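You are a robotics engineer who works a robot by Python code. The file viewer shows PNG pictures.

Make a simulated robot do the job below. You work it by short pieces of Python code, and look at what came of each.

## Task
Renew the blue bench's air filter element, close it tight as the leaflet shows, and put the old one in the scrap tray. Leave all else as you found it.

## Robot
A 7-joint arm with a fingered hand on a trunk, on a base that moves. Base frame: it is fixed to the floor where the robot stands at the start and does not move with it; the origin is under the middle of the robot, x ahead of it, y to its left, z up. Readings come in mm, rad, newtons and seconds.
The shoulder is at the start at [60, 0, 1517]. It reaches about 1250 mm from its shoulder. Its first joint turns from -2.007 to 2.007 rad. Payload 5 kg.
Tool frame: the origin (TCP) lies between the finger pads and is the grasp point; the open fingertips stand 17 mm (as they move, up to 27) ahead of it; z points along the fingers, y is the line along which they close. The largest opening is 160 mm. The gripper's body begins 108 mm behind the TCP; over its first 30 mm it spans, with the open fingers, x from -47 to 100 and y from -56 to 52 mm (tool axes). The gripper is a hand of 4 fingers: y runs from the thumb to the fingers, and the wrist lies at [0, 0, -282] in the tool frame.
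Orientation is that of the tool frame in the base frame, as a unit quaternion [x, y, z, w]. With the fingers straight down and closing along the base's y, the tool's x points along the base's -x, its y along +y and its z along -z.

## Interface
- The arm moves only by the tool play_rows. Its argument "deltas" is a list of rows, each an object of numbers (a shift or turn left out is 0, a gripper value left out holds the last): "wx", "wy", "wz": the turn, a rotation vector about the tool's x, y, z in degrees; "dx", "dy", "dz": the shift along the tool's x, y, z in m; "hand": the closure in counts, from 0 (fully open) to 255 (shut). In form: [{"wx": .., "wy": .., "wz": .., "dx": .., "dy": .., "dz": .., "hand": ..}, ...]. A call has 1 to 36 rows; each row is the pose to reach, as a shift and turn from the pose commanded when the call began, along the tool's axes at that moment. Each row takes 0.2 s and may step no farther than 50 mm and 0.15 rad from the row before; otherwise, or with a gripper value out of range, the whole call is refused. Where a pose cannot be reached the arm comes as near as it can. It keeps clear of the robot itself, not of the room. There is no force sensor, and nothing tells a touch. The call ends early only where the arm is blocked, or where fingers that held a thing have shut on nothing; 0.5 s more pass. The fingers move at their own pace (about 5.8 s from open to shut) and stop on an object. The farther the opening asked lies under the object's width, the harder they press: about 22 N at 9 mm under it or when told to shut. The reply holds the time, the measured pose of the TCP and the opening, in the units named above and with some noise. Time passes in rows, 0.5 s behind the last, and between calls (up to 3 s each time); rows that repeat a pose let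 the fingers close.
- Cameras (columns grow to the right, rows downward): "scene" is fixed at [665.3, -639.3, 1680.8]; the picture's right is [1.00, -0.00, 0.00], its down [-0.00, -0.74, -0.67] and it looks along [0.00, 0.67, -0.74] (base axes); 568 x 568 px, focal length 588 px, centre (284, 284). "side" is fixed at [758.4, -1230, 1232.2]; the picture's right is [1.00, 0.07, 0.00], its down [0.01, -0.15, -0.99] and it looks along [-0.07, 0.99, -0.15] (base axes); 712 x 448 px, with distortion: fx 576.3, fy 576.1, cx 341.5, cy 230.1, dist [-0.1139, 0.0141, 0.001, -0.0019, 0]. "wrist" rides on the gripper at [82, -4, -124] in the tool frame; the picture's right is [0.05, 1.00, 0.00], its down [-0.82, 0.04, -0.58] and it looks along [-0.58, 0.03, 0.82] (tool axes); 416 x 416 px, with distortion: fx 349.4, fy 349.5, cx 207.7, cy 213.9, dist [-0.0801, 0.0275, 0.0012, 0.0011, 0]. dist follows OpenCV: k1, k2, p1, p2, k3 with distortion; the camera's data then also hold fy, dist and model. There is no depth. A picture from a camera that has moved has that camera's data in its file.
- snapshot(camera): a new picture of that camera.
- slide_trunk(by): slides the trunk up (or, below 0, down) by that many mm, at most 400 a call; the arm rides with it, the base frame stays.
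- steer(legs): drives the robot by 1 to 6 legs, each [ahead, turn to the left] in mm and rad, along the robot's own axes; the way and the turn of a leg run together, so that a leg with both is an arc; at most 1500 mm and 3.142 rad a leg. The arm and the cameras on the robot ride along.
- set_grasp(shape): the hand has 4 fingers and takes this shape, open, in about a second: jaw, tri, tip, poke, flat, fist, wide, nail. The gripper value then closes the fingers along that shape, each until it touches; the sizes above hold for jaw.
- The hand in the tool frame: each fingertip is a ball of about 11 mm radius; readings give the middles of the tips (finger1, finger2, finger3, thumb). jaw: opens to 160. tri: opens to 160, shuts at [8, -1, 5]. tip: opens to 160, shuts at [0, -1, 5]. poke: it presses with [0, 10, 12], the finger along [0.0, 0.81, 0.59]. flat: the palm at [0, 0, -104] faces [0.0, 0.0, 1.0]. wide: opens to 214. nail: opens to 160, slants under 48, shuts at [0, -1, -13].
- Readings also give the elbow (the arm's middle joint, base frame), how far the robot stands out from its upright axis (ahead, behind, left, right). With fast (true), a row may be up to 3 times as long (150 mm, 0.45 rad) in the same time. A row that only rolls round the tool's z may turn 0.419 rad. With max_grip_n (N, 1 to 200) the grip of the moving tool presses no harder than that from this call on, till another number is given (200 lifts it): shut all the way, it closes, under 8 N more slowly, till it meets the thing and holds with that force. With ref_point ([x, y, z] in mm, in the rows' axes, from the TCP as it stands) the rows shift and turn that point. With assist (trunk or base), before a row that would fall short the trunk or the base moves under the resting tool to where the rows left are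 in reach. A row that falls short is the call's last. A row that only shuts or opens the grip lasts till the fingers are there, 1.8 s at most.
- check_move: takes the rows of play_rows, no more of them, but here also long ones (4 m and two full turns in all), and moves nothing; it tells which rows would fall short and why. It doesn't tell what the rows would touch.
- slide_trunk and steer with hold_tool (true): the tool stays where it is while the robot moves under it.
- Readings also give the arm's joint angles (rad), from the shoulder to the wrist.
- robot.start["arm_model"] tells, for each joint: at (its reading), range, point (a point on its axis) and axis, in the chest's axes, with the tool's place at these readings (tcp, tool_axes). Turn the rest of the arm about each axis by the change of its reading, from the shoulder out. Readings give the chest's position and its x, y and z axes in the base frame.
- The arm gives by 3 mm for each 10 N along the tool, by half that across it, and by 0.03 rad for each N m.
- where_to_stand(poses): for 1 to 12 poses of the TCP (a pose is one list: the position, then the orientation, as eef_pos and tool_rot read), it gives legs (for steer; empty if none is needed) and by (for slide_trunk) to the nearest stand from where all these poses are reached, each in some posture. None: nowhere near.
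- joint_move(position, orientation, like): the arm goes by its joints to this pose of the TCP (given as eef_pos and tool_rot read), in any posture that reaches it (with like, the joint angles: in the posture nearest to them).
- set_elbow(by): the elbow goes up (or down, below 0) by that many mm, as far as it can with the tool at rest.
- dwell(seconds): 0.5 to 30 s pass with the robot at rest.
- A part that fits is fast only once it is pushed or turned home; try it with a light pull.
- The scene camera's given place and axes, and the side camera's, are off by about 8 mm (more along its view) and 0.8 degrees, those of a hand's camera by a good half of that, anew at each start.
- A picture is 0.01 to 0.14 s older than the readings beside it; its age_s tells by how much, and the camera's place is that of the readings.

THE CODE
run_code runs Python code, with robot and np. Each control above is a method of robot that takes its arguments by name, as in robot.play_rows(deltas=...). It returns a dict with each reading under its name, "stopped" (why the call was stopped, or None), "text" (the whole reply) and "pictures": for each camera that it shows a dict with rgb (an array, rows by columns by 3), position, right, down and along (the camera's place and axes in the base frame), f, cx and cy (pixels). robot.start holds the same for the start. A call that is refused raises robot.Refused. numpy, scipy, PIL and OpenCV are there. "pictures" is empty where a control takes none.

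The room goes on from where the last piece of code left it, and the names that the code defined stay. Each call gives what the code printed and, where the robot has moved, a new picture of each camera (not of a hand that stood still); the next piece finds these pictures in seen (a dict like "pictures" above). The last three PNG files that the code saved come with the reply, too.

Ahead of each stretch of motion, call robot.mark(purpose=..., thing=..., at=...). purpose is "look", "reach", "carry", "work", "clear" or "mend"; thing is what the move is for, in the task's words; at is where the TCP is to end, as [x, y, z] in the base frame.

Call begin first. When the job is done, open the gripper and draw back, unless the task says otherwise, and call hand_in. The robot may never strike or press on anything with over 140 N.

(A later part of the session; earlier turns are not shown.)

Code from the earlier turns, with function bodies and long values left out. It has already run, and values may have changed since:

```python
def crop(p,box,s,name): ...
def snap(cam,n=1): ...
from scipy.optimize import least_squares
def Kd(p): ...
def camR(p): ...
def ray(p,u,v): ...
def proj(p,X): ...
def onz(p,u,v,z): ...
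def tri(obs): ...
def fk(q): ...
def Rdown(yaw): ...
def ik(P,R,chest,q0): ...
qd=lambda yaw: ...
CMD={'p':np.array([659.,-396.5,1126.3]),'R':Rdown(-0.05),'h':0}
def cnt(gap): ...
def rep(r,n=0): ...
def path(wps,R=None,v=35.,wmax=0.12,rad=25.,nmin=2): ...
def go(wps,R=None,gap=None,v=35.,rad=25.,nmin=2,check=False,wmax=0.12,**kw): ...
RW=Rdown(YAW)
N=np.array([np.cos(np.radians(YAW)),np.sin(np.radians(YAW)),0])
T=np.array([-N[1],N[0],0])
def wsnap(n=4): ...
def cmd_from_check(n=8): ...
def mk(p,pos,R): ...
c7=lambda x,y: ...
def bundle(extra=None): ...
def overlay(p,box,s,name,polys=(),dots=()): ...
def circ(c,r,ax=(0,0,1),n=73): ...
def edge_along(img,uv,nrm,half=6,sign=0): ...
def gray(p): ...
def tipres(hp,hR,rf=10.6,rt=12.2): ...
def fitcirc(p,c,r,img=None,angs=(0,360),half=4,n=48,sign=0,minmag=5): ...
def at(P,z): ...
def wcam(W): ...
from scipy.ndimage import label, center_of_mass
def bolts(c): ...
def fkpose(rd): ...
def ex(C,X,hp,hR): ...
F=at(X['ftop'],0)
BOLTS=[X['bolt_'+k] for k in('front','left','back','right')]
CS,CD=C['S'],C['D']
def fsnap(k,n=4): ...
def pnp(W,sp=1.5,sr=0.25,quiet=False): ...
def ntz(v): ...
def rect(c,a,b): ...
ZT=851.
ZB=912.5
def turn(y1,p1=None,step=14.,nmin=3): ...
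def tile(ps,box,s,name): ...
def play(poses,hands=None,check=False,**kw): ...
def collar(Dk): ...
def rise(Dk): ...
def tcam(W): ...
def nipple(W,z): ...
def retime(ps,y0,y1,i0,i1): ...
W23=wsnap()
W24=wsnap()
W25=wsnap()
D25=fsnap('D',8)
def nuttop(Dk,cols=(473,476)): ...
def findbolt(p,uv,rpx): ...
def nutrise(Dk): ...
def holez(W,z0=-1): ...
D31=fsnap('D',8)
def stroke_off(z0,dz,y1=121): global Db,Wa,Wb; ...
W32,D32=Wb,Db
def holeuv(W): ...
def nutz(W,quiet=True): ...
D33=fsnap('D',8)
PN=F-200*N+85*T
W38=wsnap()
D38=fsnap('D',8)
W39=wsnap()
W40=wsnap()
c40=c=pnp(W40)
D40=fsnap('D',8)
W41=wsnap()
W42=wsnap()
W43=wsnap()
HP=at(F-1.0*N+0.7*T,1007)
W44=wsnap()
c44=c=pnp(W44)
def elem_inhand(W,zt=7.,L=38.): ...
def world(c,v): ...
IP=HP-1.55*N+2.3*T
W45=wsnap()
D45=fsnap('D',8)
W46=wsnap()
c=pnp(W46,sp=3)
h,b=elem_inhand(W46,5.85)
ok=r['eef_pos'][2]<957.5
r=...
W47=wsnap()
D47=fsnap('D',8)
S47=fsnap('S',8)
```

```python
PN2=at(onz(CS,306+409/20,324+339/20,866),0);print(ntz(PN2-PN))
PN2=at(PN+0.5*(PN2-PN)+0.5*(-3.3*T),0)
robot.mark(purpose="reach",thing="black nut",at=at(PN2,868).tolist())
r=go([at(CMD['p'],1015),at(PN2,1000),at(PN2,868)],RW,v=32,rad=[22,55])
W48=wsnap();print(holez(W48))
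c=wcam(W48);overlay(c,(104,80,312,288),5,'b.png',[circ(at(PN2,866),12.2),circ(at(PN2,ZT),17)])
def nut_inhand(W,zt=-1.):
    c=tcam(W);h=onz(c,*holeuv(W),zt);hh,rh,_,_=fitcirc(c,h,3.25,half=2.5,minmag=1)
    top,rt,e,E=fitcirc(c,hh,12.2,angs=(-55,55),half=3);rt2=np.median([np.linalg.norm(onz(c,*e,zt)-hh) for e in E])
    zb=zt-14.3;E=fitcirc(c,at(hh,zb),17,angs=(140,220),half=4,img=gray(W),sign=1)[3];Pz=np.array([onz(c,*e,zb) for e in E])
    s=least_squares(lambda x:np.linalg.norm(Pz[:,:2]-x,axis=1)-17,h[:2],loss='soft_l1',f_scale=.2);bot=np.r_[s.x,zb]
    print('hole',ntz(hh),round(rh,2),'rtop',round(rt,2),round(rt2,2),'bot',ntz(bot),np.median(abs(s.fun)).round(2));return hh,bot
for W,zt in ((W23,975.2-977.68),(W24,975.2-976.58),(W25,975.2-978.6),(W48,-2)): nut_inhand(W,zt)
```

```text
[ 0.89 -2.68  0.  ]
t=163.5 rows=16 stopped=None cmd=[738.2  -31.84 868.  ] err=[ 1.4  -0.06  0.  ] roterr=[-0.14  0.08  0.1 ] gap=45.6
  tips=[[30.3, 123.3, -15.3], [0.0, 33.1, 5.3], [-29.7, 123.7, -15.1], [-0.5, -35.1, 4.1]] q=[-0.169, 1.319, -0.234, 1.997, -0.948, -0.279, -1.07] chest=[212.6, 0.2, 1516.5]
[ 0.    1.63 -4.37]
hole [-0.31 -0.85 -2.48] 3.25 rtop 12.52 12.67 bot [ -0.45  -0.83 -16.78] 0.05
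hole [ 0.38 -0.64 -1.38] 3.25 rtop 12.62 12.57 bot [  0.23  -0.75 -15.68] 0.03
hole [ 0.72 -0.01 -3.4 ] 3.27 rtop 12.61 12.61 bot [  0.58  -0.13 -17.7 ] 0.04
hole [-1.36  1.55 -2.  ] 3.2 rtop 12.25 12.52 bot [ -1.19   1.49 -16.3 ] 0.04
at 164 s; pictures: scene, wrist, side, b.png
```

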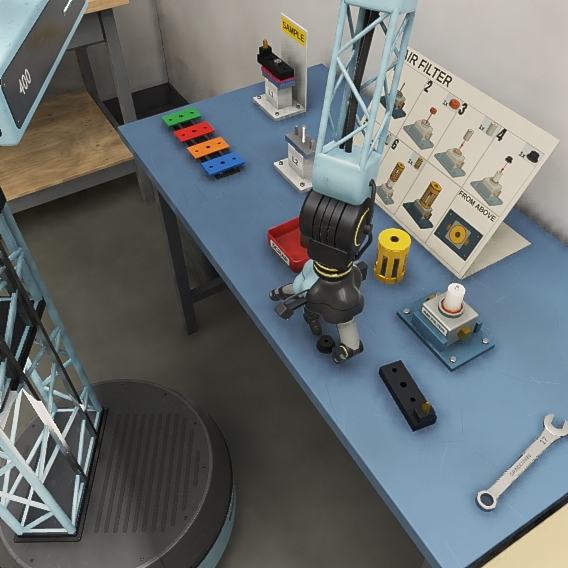

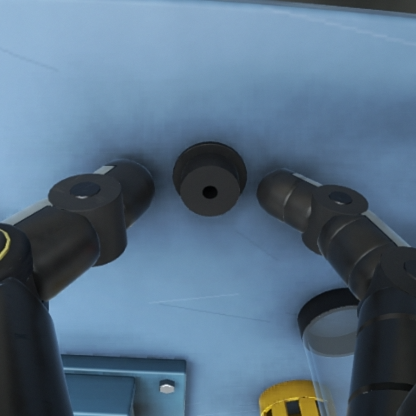

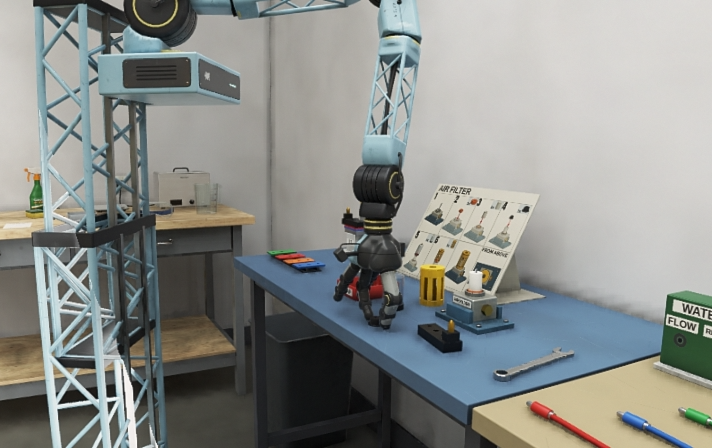

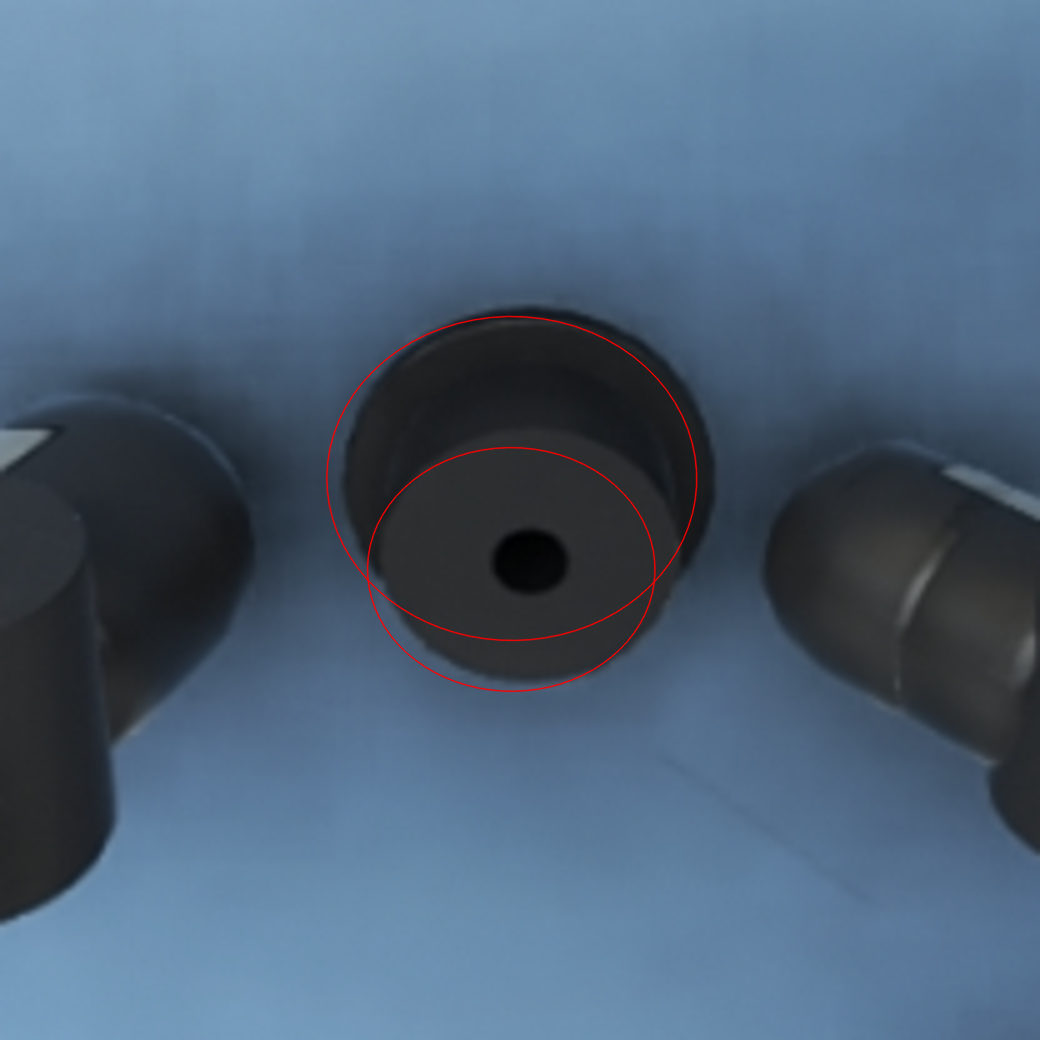

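```python
P=at(PN2-1.1*N+1.7*T,867.4)
r=play([(P,RW)]*2,[cnt(42),255],max_grip_n=12)
W49=wsnap();nut_inhand(W49,-2.2)
assert 19<r['finger_gap']<29
HP=at(F-1.0*N+0.7*T,991)
robot.mark(purpose="carry",thing="black nut",at=HP.tolist())
r=go([at(P,1005),at(HP,1018),HP],RW,v=30,rad=[55,14])
W50=wsnap();c50=c=pnp(W50);D50=fsnap('D',8);h,b=nut_inhand(W50,-2.2);print(ntz(world(c,b)-F))
overlay(c,(0,0,416,416),3,'a.png',[circ(at(F,991-2.2),12.5),circ(at(F,991-16.5),17),circ(at(F,ZB),22)],BOLTS)
tile([W25,W49,W50],(150,90,265,245),4,'b.png')
tile([D32,D50],(455,235,495,302),14,'c.png')
```

```text
t=164.4 rows=2 stopped=None cmd=[736.38 -30.95 867.4 ] err=[ 0.42  0.25 -0.6 ] roterr=[-0.14  0.08  0.1 ] gap=31.8
  tips=[[29.8, 114.3, -6.8], [0.0, 18.7, 3.2], [-30.4, 113.8, -6.6], [-0.3, -24.9, 2.9]] q=[-0.176, 1.323, -0.239, 2.0, -0.939, -0.288, -1.073] chest=[212.7, 0.3, 1516.4]
hole [ 0.53 -1.95 -2.2 ] 3.24 rtop 12.67 12.59 bot [  0.42  -2.01 -16.5 ] 0.03
Traceback (most recent call last):
  File "code50", line 5, in <module>
    assert 19<r['finger_gap']<29
           ^^^^^^^^^^^^^^^^^^^^^
AssertionError
at 164 s; pictures: scene, wrist, side
```

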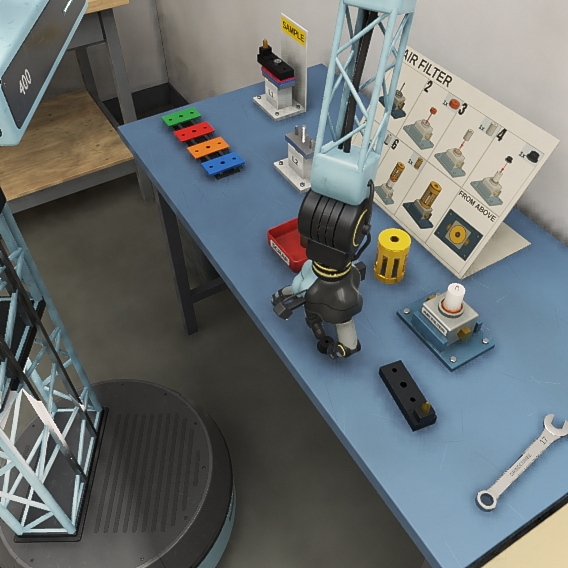

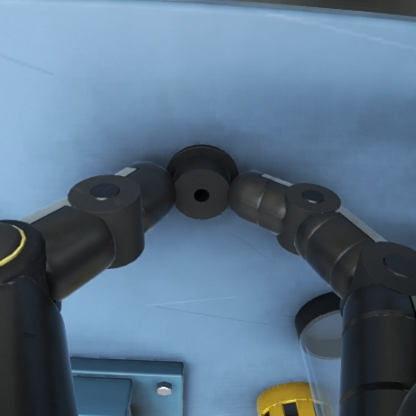

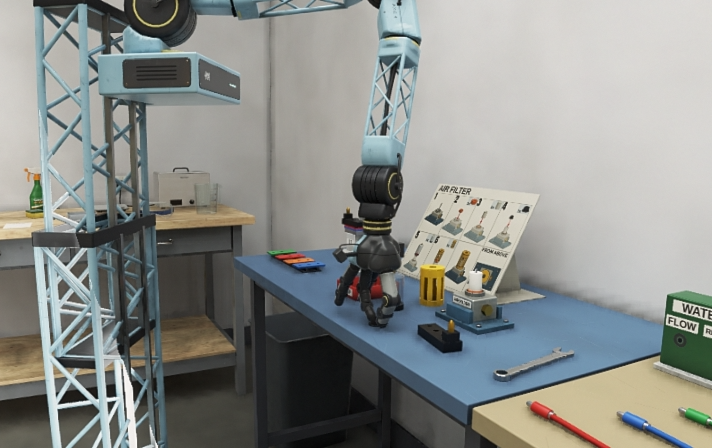

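```python
HP=at(F-1.0*N+0.7*T,991)
robot.mark(purpose="carry",thing="black nut",at=HP.tolist())
r=play([(at(P,z),RW) for z in (869,873,880,887)])
W50=wsnap();nut_inhand(W50,-2.2);D50=fsnap('D',8)
tile([W25,W49,W50],(140,120,275,245),4,'b.png')
crop(D50,(350,270,410,335),16,'c.png')
```

```text
t=165.6 rows=4 stopped=None cmd=[736.38 -30.95 887.  ] err=[-1.08  0.55 -0.8 ] roterr=[-0.14  0.08  0.1 ] gap=25.4
  tips=[[30.0, 95.3, 3.9], [0.4, 18.6, 4.8], [-29.5, 94.0, 4.0], [-0.1, -24.6, 4.0]] q=[-0.173, 1.283, -0.239, 2.033, -0.951, -0.281, -1.073] chest=[212.7, 0.3, 1516.4]
hole [-0.6  -1.01 -2.2 ] 3.19 rtop 12.4 12.47 bot [ -0.36  -1.37 -16.5 ] 0.03
at 166 s; pictures: scene, wrist, side, b.png, c.png
```

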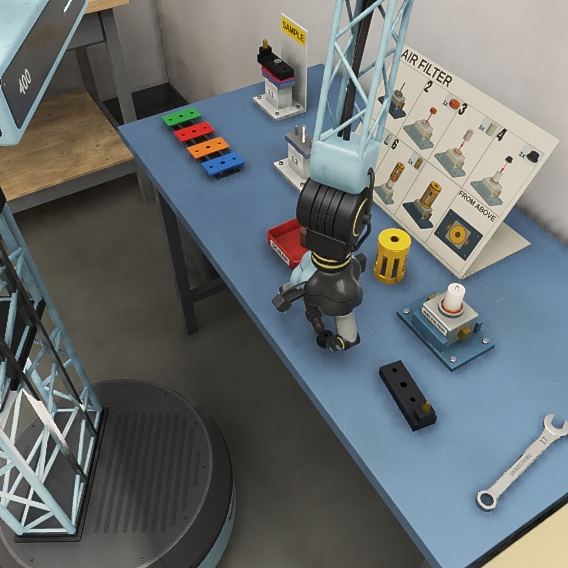

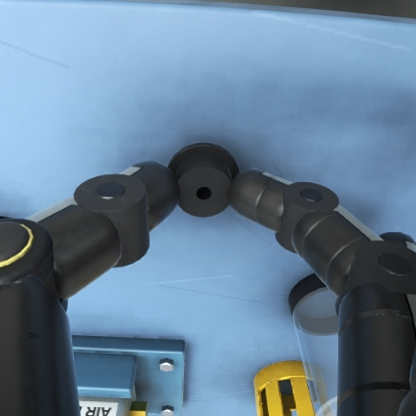

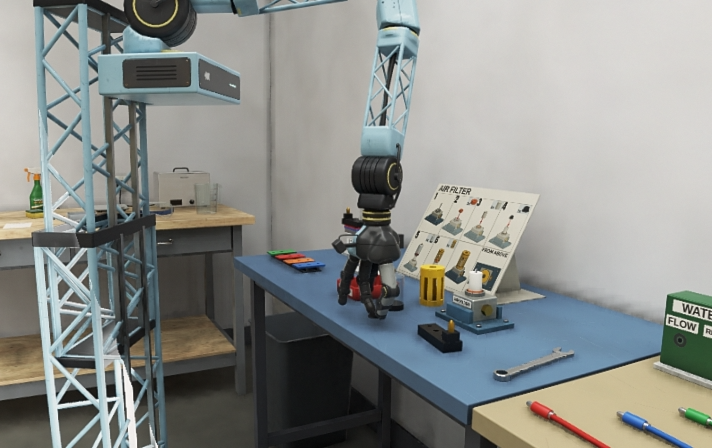

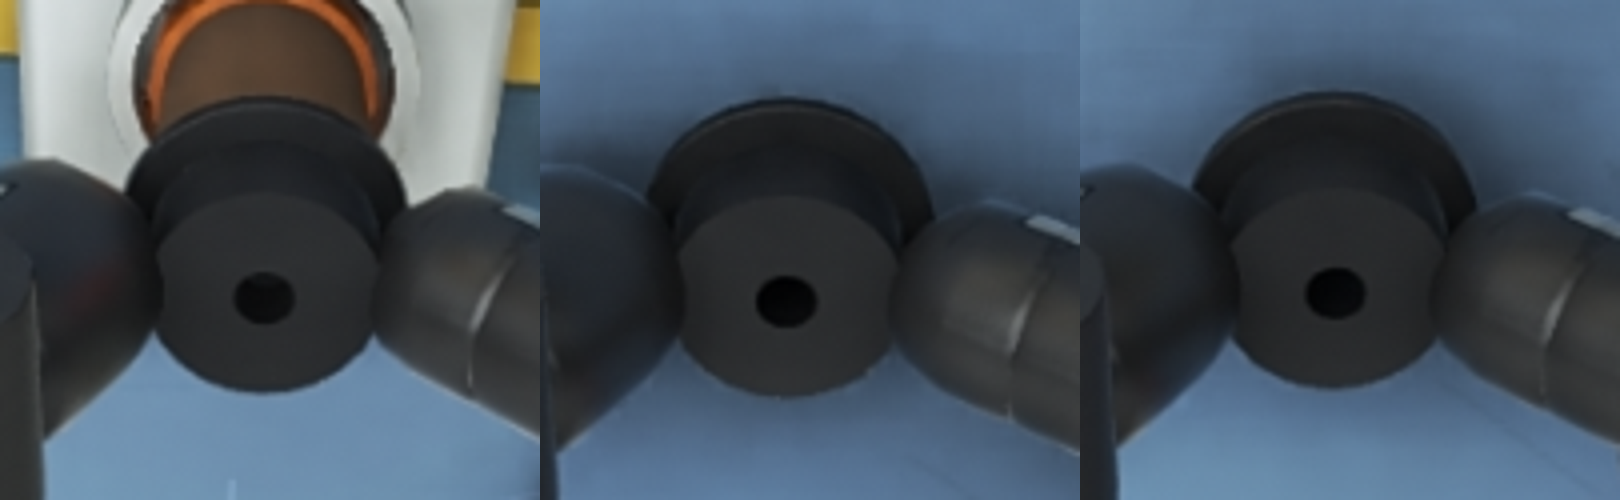

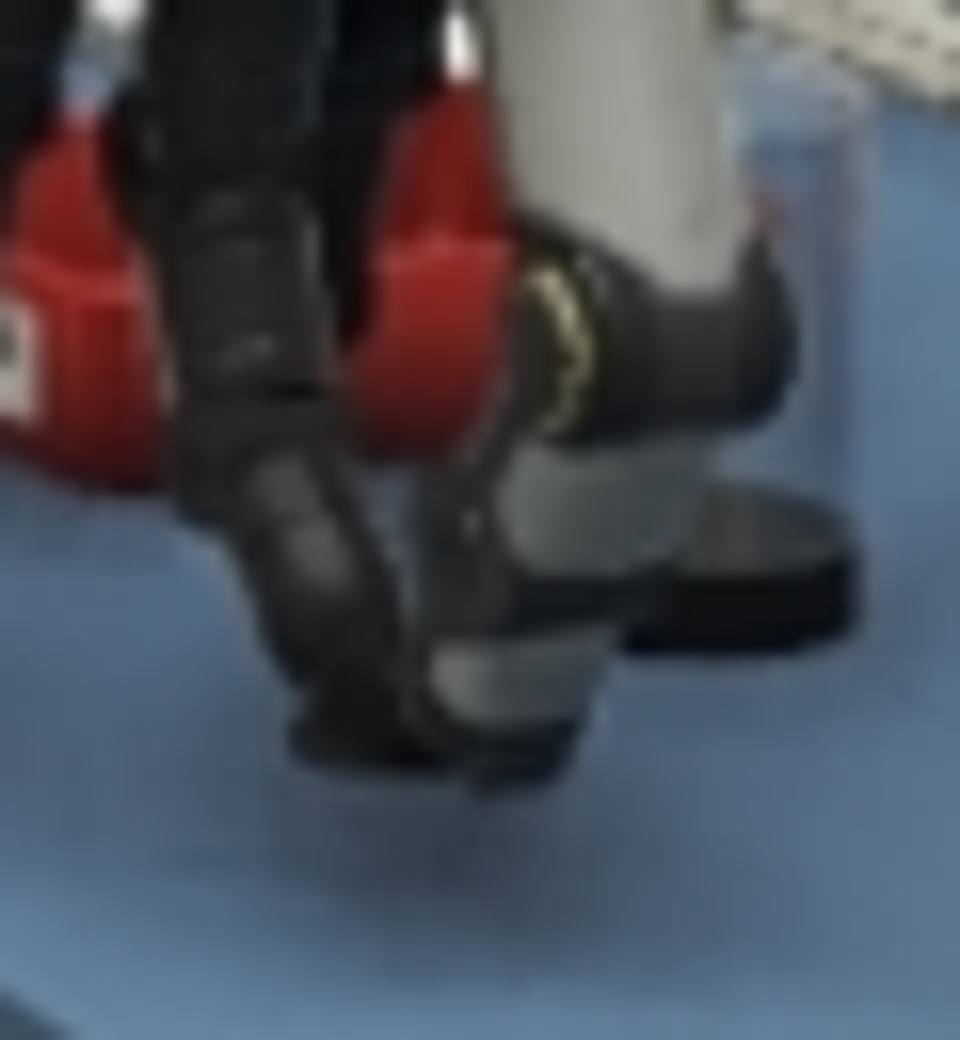

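```python
HP=at(F-1.2*N+2.2*T,992)
r=go([at(P,1005),at(HP,1018),HP],RW,v=30,rad=[55,14])
W51=wsnap();c51=c=pnp(W51);D51=fsnap('D',8)
for zt in(-3,-3.6,-4.2): h,b=nut_inhand(W51,zt);print('  top',ntz(world(c,h)-F),'bot',ntz(world(c,b)-F))
c25=pnp(W25,sp=3);h,b=nut_inhand(W25,-3.4);print('ref',ntz(world(c25,h)-F),ntz(world(c25,b)-F))
overlay(c,(0,0,416,416),3,'a.png',[circ(at(F,992-3.6),12.5),circ(at(F,992-17.9),17),circ(at(F,ZB),22)],BOLTS)
tile([D25,D32,D51],(455,235,495,302),13,'c.png')
```

```text
t=169.2 rows=16 stopped=None cmd=[949.33   1.91 992.  ] err=[-1.03  1.39 -1.1 ] roterr=[ 0.17 -0.19  0.1 ] gap=23.4
  tips=[[30.0, 95.3, 3.9], [0.3, 18.2, 5.1], [-29.5, 94.0, 4.0], [0.2, -24.9, 3.7]] q=[0.325, 1.203, 0.436, 1.639, -0.915, 0.515, -1.422] chest=[213.1, 1.0, 1517.4]
pnp ['bolt_front', 'bolt_left', 'bolt_back', 'bolt_right'] err(N,T,Z) [ 1.95  0.85 -0.7 ] rot [ 0.1  -0.13  0.15] res 0.17851494892521202
hole [-0.51 -1.88 -3.  ] 3.22 rtop 12.31 12.47 bot [ -0.28  -1.85 -17.3 ] 0.06
  top [  0.26   1.17 988.29] bot [  0.51   1.23 973.99]
hole [-0.13 -1.87 -3.6 ] 3.23 rtop 12.37 12.52 bot [ -0.03  -1.84 -17.9 ] 0.06
  top [  0.64   1.19 987.69] bot [  0.77   1.24 973.39]
hole [ 0.24 -1.87 -4.2 ] 3.25 rtop 12.42 12.59 bot [  0.23  -1.84 -18.5 ] 0.06
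  top [  1.01   1.19 987.09] bot [  1.04   1.24 972.79]
pnp ['bolt_front', 'bolt_left', 'bolt_back', 'bolt_right'] err(N,T,Z) [-0.01  0.33 -2.11] rot [ 0.1  -0.01  0.22] res 0.09459303763476613
hole [ 0.72 -0.01 -3.4 ] 3.27 rtop 12.61 12.61 bot [  0.58  -0.13 -17.7 ] 0.04
ref [  0.02   0.43 975.19] [ -0.12   0.34 960.89]
at 169 s; pictures: scene, wrist, side, a.png, c.png
```

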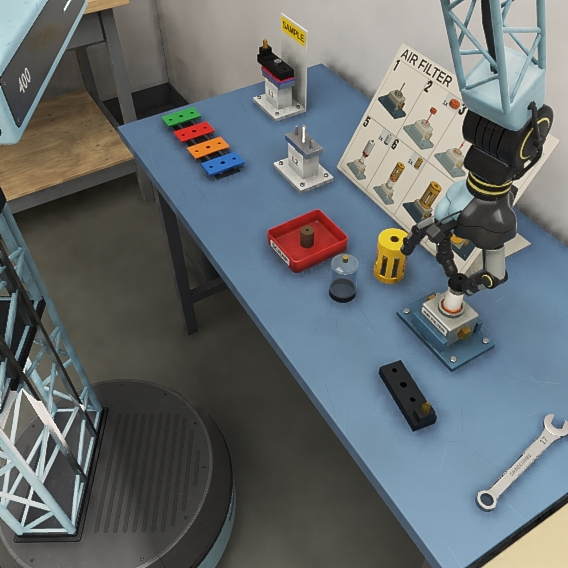

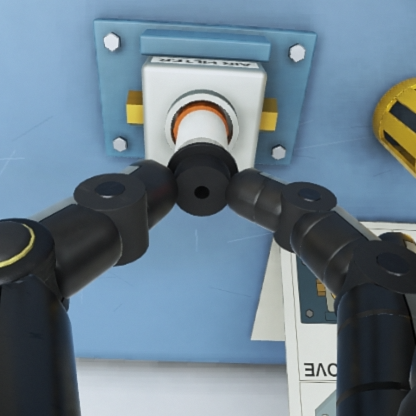

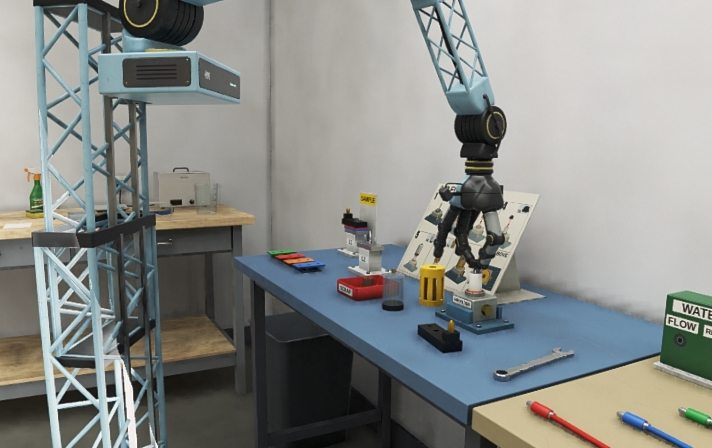

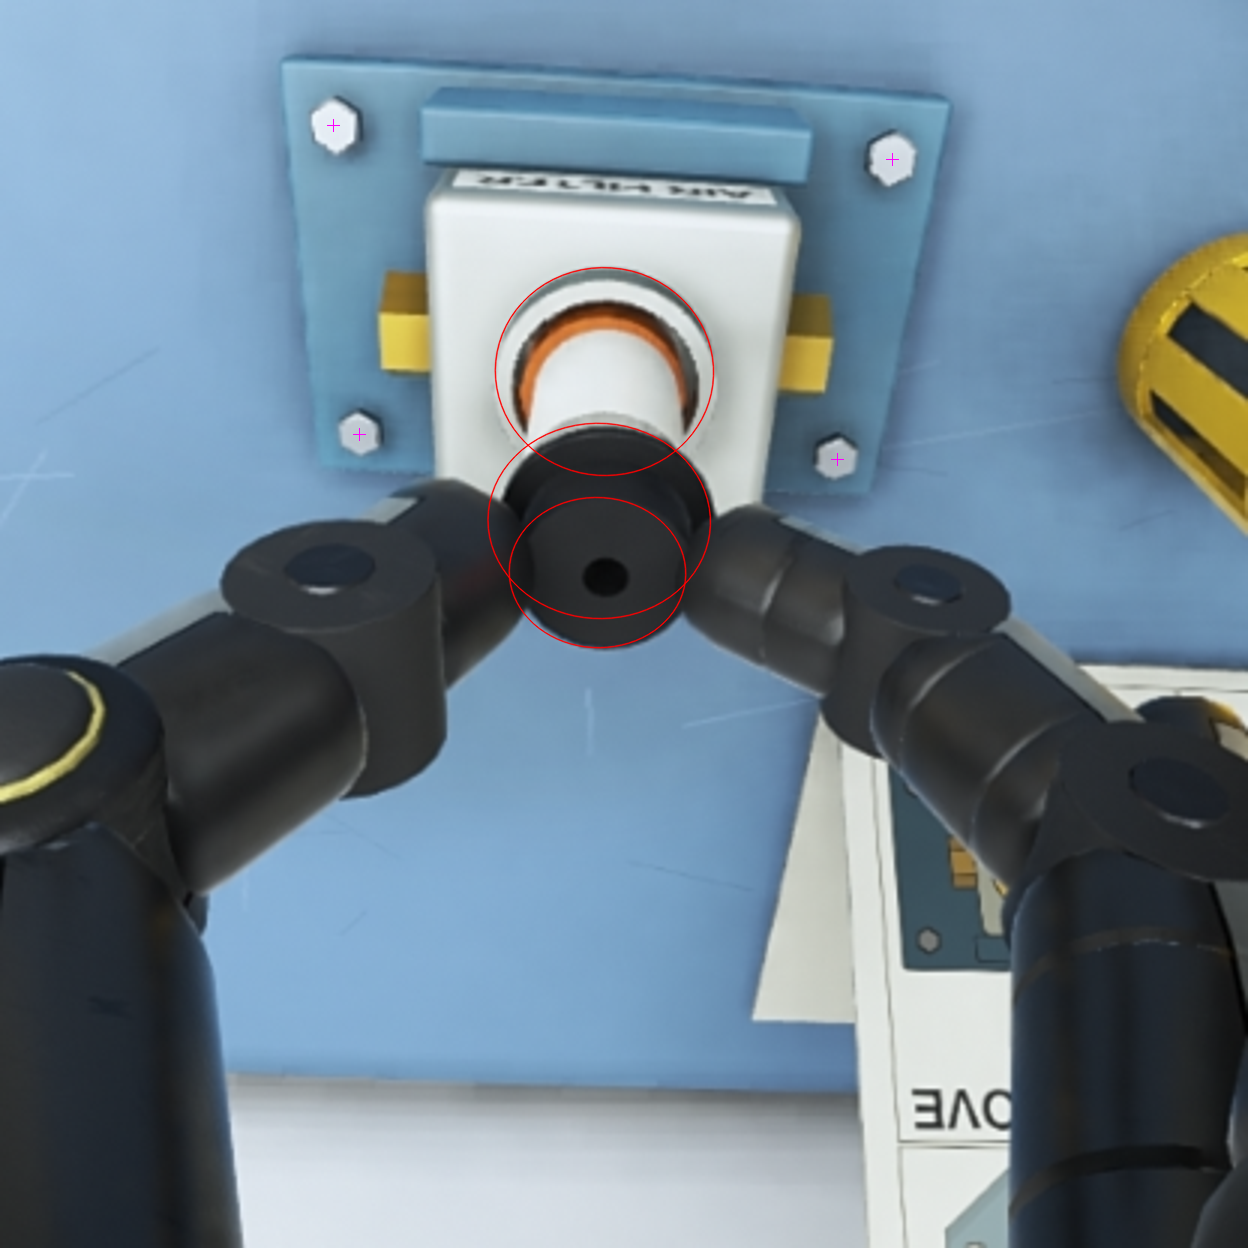

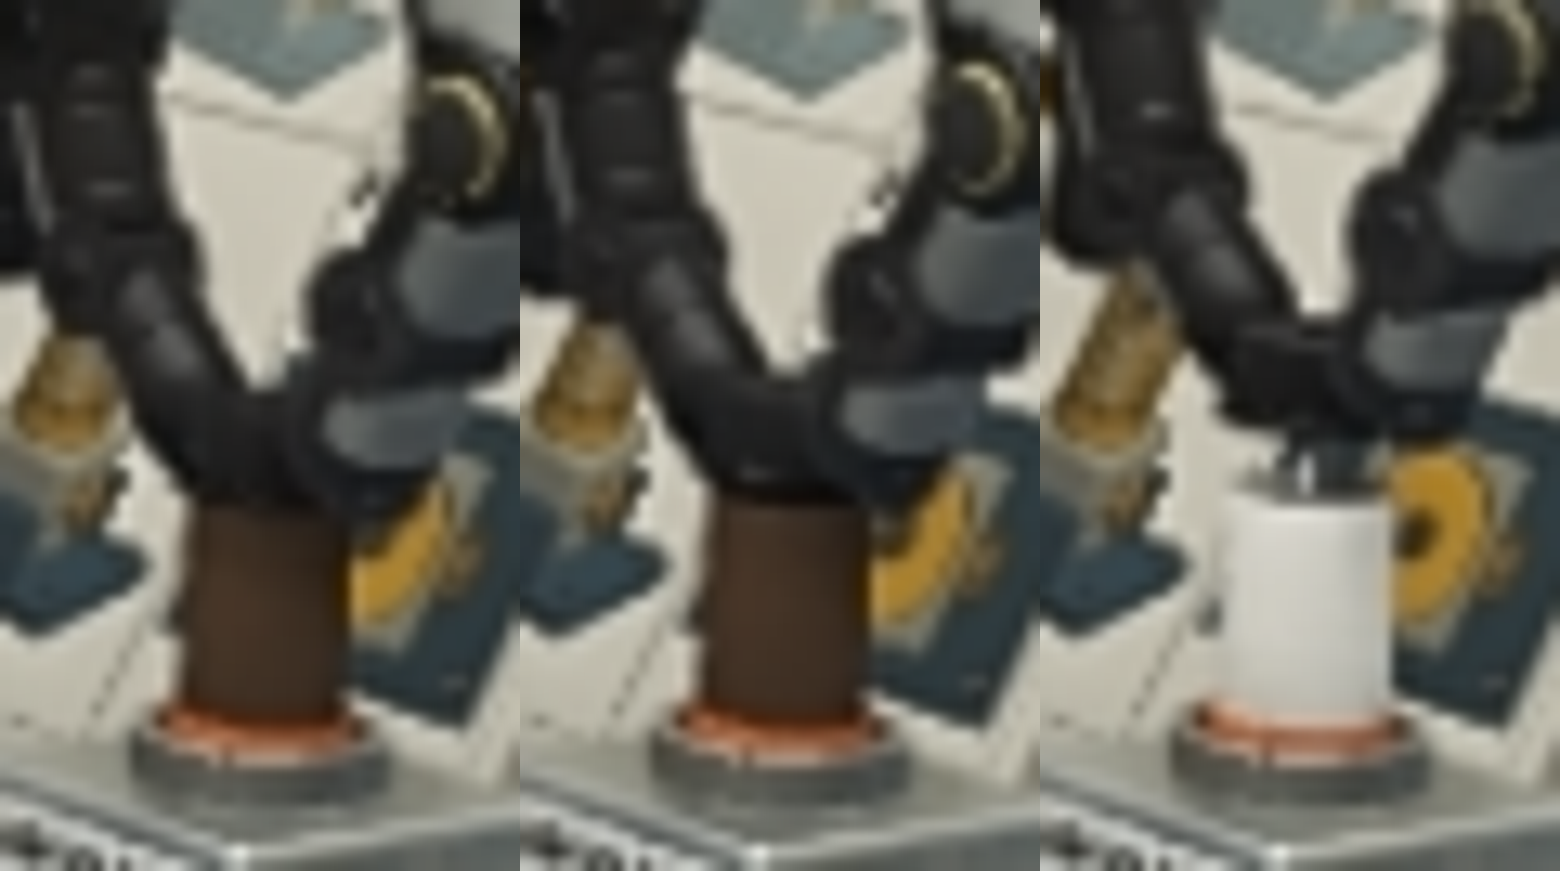

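```python
REF=np.array([-0.05,0.38])
IP=HP-1.1*N-0.85*T
r=play([(at(IP,z),RW) for z in (991,989.6)])
W52=wsnap();c=pnp(W52);h,b=nut_inhand(W52,-4.2);e=ntz(world(c,b)-F);print(e)
d=e[:2]-REF
if np.linalg.norm(d)<1.2:
    IP=IP-d[0]*N-d[1]*T
    r=play([(at(IP,z),RW) for z in (988.6,987.4,986,984.5,983,982)])
    W53=wsnap();c=pnp(W53,sp=3);h,b=nut_inhand(W53,-4.2);print(ntz(world(c,h)-F),ntz(world(c,b)-F),nutz(W53));D53=fsnap('D',8)
    tile([W32,W52,W53],(150,90,265,245),4,'b.png')
    tile([D32,D51,D53],(455,235,495,302),13,'c.png')
```

```text
t=169.8 rows=2 stopped=None cmd=[948.82   0.62 989.6 ] err=[ 0.58  0.58 -0.3 ] roterr=[ 0.2 -0.3  0.1] gap=23.4
  tips=[[30.0, 95.3, 3.9], [0.3, 18.2, 5.1], [-29.5, 94.0, 4.0], [0.2, -24.9, 3.7]] q=[0.326, 1.204, 0.435, 1.641, -0.916, 0.51, -1.422] chest=[212.9, 0.9, 1517.3]
pnp ['bolt_front', 'bolt_left', 'bolt_back', 'bolt_right'] err(N,T,Z) [1.38 0.28 0.26] rot [ 0.14 -0.22  0.15] res 0.0819487135566419
hole [ 0.25 -1.86 -4.2 ] 3.25 rtop 12.42 12.59 bot [  0.27  -1.81 -18.5 ] 0.06
[ -0.58  -0.13 971.36]
t=171.1 rows=6 stopped=None cmd=[949.02   1.32 982.  ] err=[-0.02 -0.22  0.5 ] roterr=[ 0.2 -0.3  0.1] gap=23.4
  tips=[[30.0, 95.3, 3.9], [0.1, 18.9, 4.5], [-29.5, 94.0, 4.0], [0.3, -24.2, 4.1]] q=[0.321, 1.216, 0.428, 1.632, -0.92, 0.504, -1.421] chest=[212.7, 0.9, 1517.4]
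pnp ['bolt_front', 'bolt_left', 'bolt_back', 'bolt_right'] err(N,T,Z) [1.3  0.53 0.69] rot [ 0.   -0.18  0.1 ] res 0.0828654006421985
hole [ 0.5 -1.7 -4.2] 3.21 rtop 12.52 12.61 bot [  0.48  -1.76 -18.5 ] 0.04
[  0.05   0.69 978.5 ] [  0.08   0.62 964.2 ] [  0.     0.69 978.59]
at 171 s; pictures: scene, wrist, side, b.png, c.png
```

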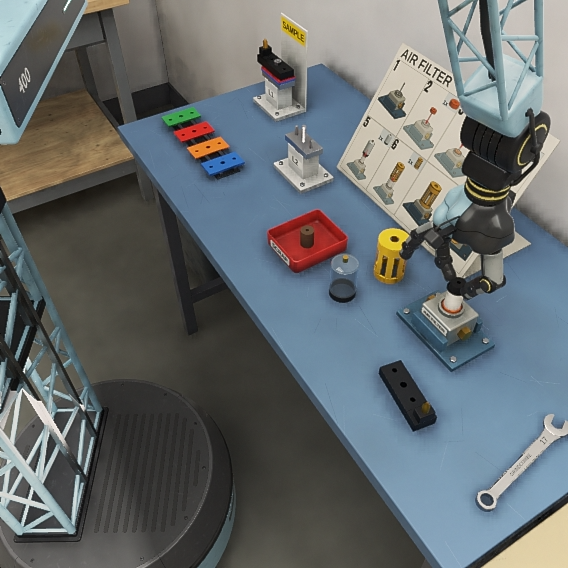

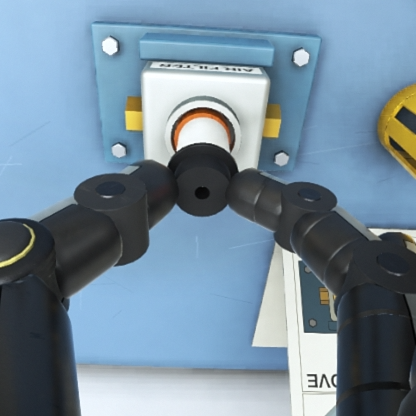

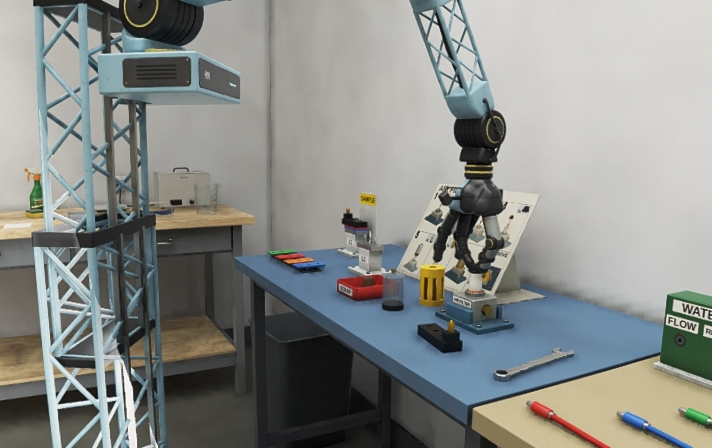

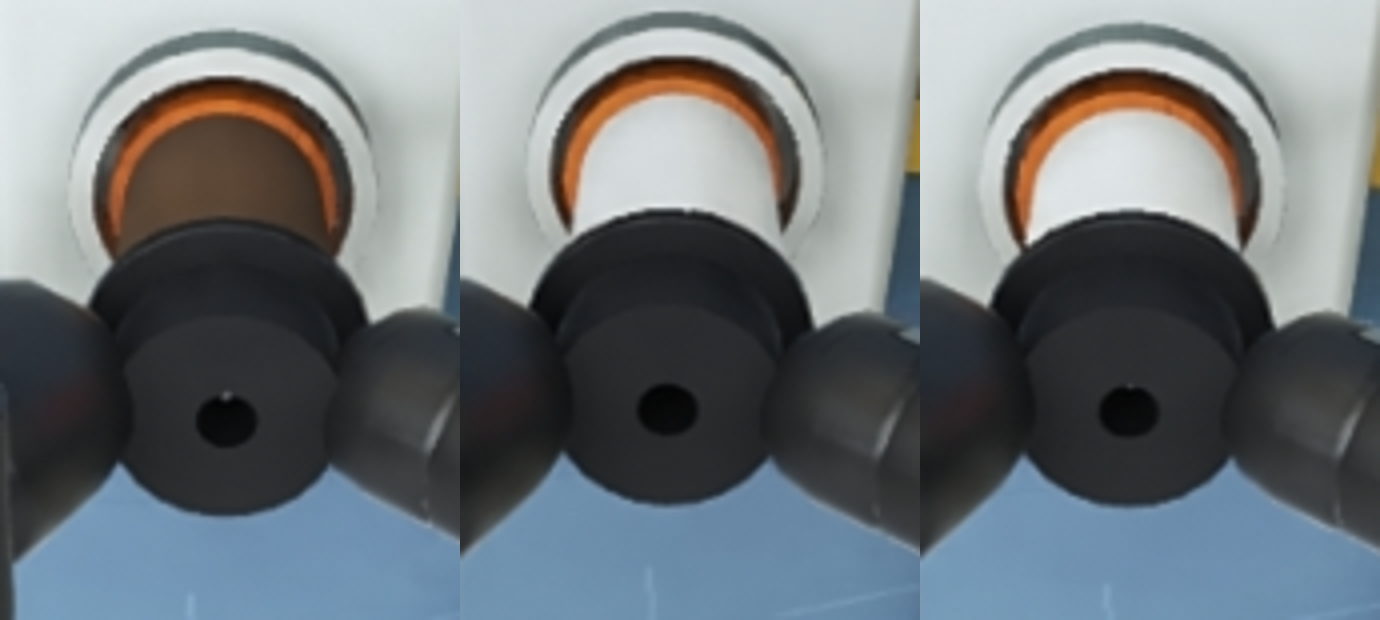

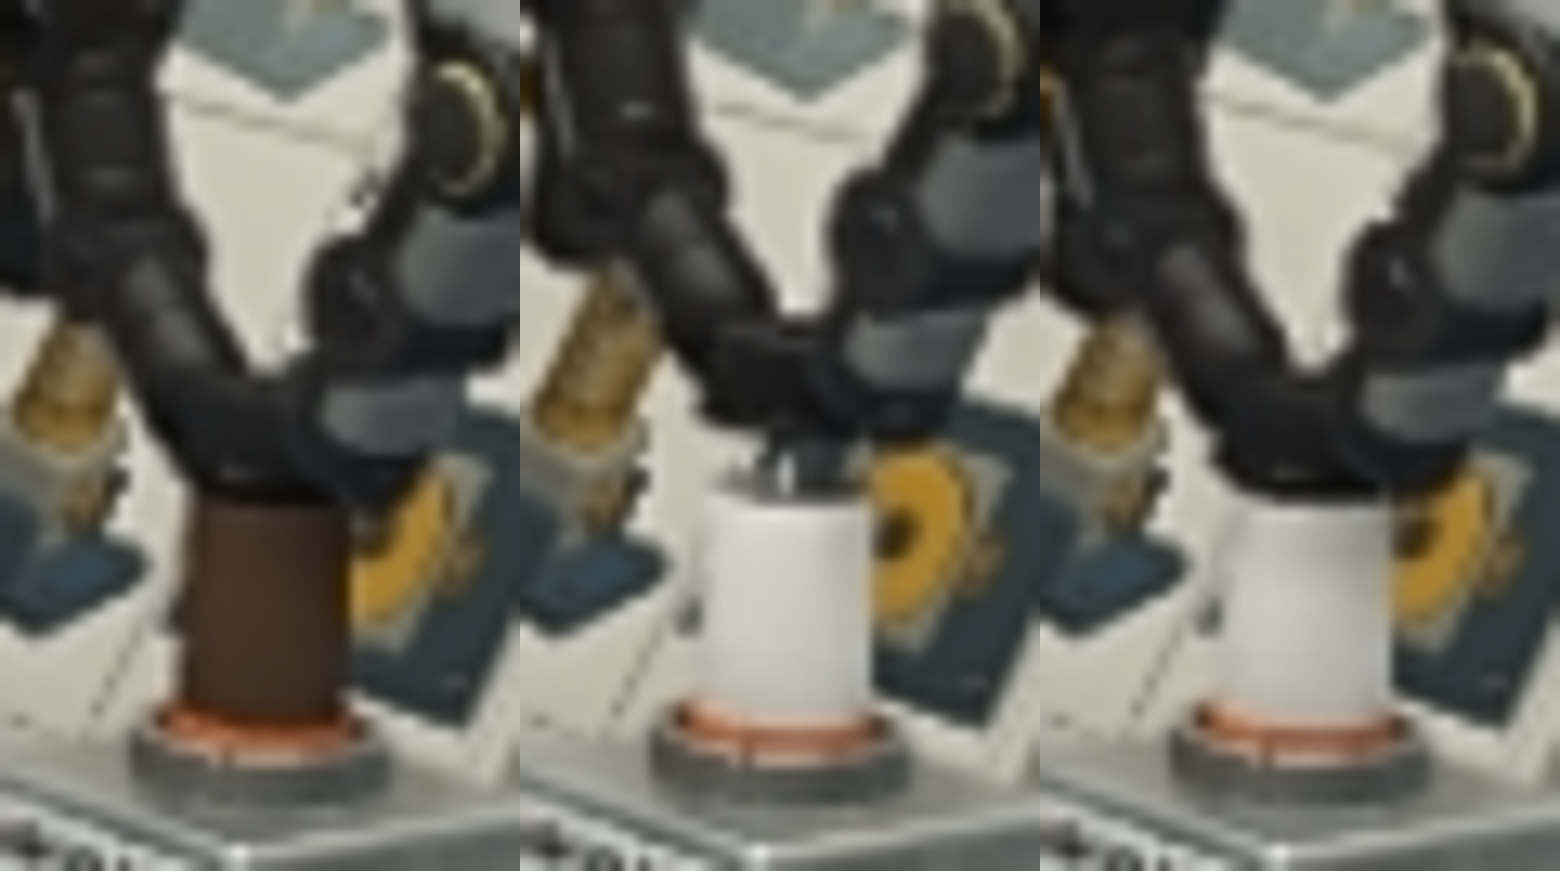

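```python
off=0.5*N-1.7*T;A0=at(IP+off,0);A1=at(F-0.6*N+0.3*T,0)
robot.mark(purpose="work",thing="black nut",at=at(A1,979.5).tolist())
ps0=turn(-209,step=16);n=len(ps0);ps=[]
for i,(p,R) in enumerate(ps0):
    x=(i+1)/n;ps.append((at(A0+(A1-A0)*x-R@RW.T@off*(1-0.4*x),982-1.6*min(1,4*x)-0.7*x),R))
print(play(ps,check=True)['text'][:60])
r=play(ps,max_grip_n=16);TURN=240
W54=wsnap();D54=fsnap('D',8);print(holez(W54))
P=at(A1,978.6)
r=play([(CMD['p'],CMD['R'])],[cnt(40)]); assert r['finger_gap']>33
r=play(turn(121,P,step=22))
W55=wsnap();D55=fsnap('D',8);print('rise',nutrise(D55),nuttop(D55),'ref 3.02:',nuttop(D33),'ref 2.08:',nuttop(D31),holez(W55))
tile([W53,W54,W55],(150,90,265,245),4,'b.png')
tile([D31,D33,D55],(455,235,495,302),13,'c.png')
```

```text
every row is in reach
fingertips at the last pose, as now be
t=174.8 rows=16 stopped=None cmd=[950.59  -0.44 979.7 ] err=[-1.19 -0.36  2.5 ] roterr=[ 0.19 -0.17 -0.18] gap=22.8
  tips=[[30.0, 95.3, 3.9], [0.1, 18.9, 4.5], [-29.5, 94.0, 4.0], [0.3, -24.2, 4.1]] q=[-0.215, 1.183, -0.298, 1.63, 0.707, 0.436, 1.525] chest=[212.0, 0.8, 1517.2]
[ 0.   -1.13 -3.15]
t=176.5 rows=1 stopped=None cmd=[950.59  -0.44 979.7 ] err=[-1.19  0.34  0.6 ] roterr=[ 0.11 -0.03  0.15] gap=39.8
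  tips=[[30.7, 121.0, -10.7], [0.2, 30.1, 6.0], [-29.9, 125.1, -15.3], [-0.5, -32.9, 3.9]] q=[-0.215, 1.185, -0.297, 1.628, 0.707, 0.435, 1.522] chest=[212.3, 0.8, 1517.2]
t=180.4 rows=17 stopped=None cmd=[950.82   0.59 978.6 ] err=[-0.72  0.31  0.8 ] roterr=[-0.1   0.06  0.33] gap=39.8
  tips=[[30.0, 124.5, -15.1], [0.2, 30.1, 6.0], [-29.9, 125.1, -15.3], [-0.5, -32.9, 3.9]] q=[0.543, 1.372, 0.757, 1.618, -1.33, 0.768, -2.798] chest=[212.4, 0.3, 1518.2]
rise 1.7815234911736986 [191.33 193.22 151.    65.89  50.    30.78  26.22  25.22] ref 3.02: [196.   191.44 112.78  52.44  48.78  40.44  35.33  37.33] ref 2.08: [191.89 196.   152.67  56.56  47.11  43.11  36.56  37.44] [-0.    1.01 -0.55]
at 180 s; pictures: scene, wrist, side, b.png, c.png
```

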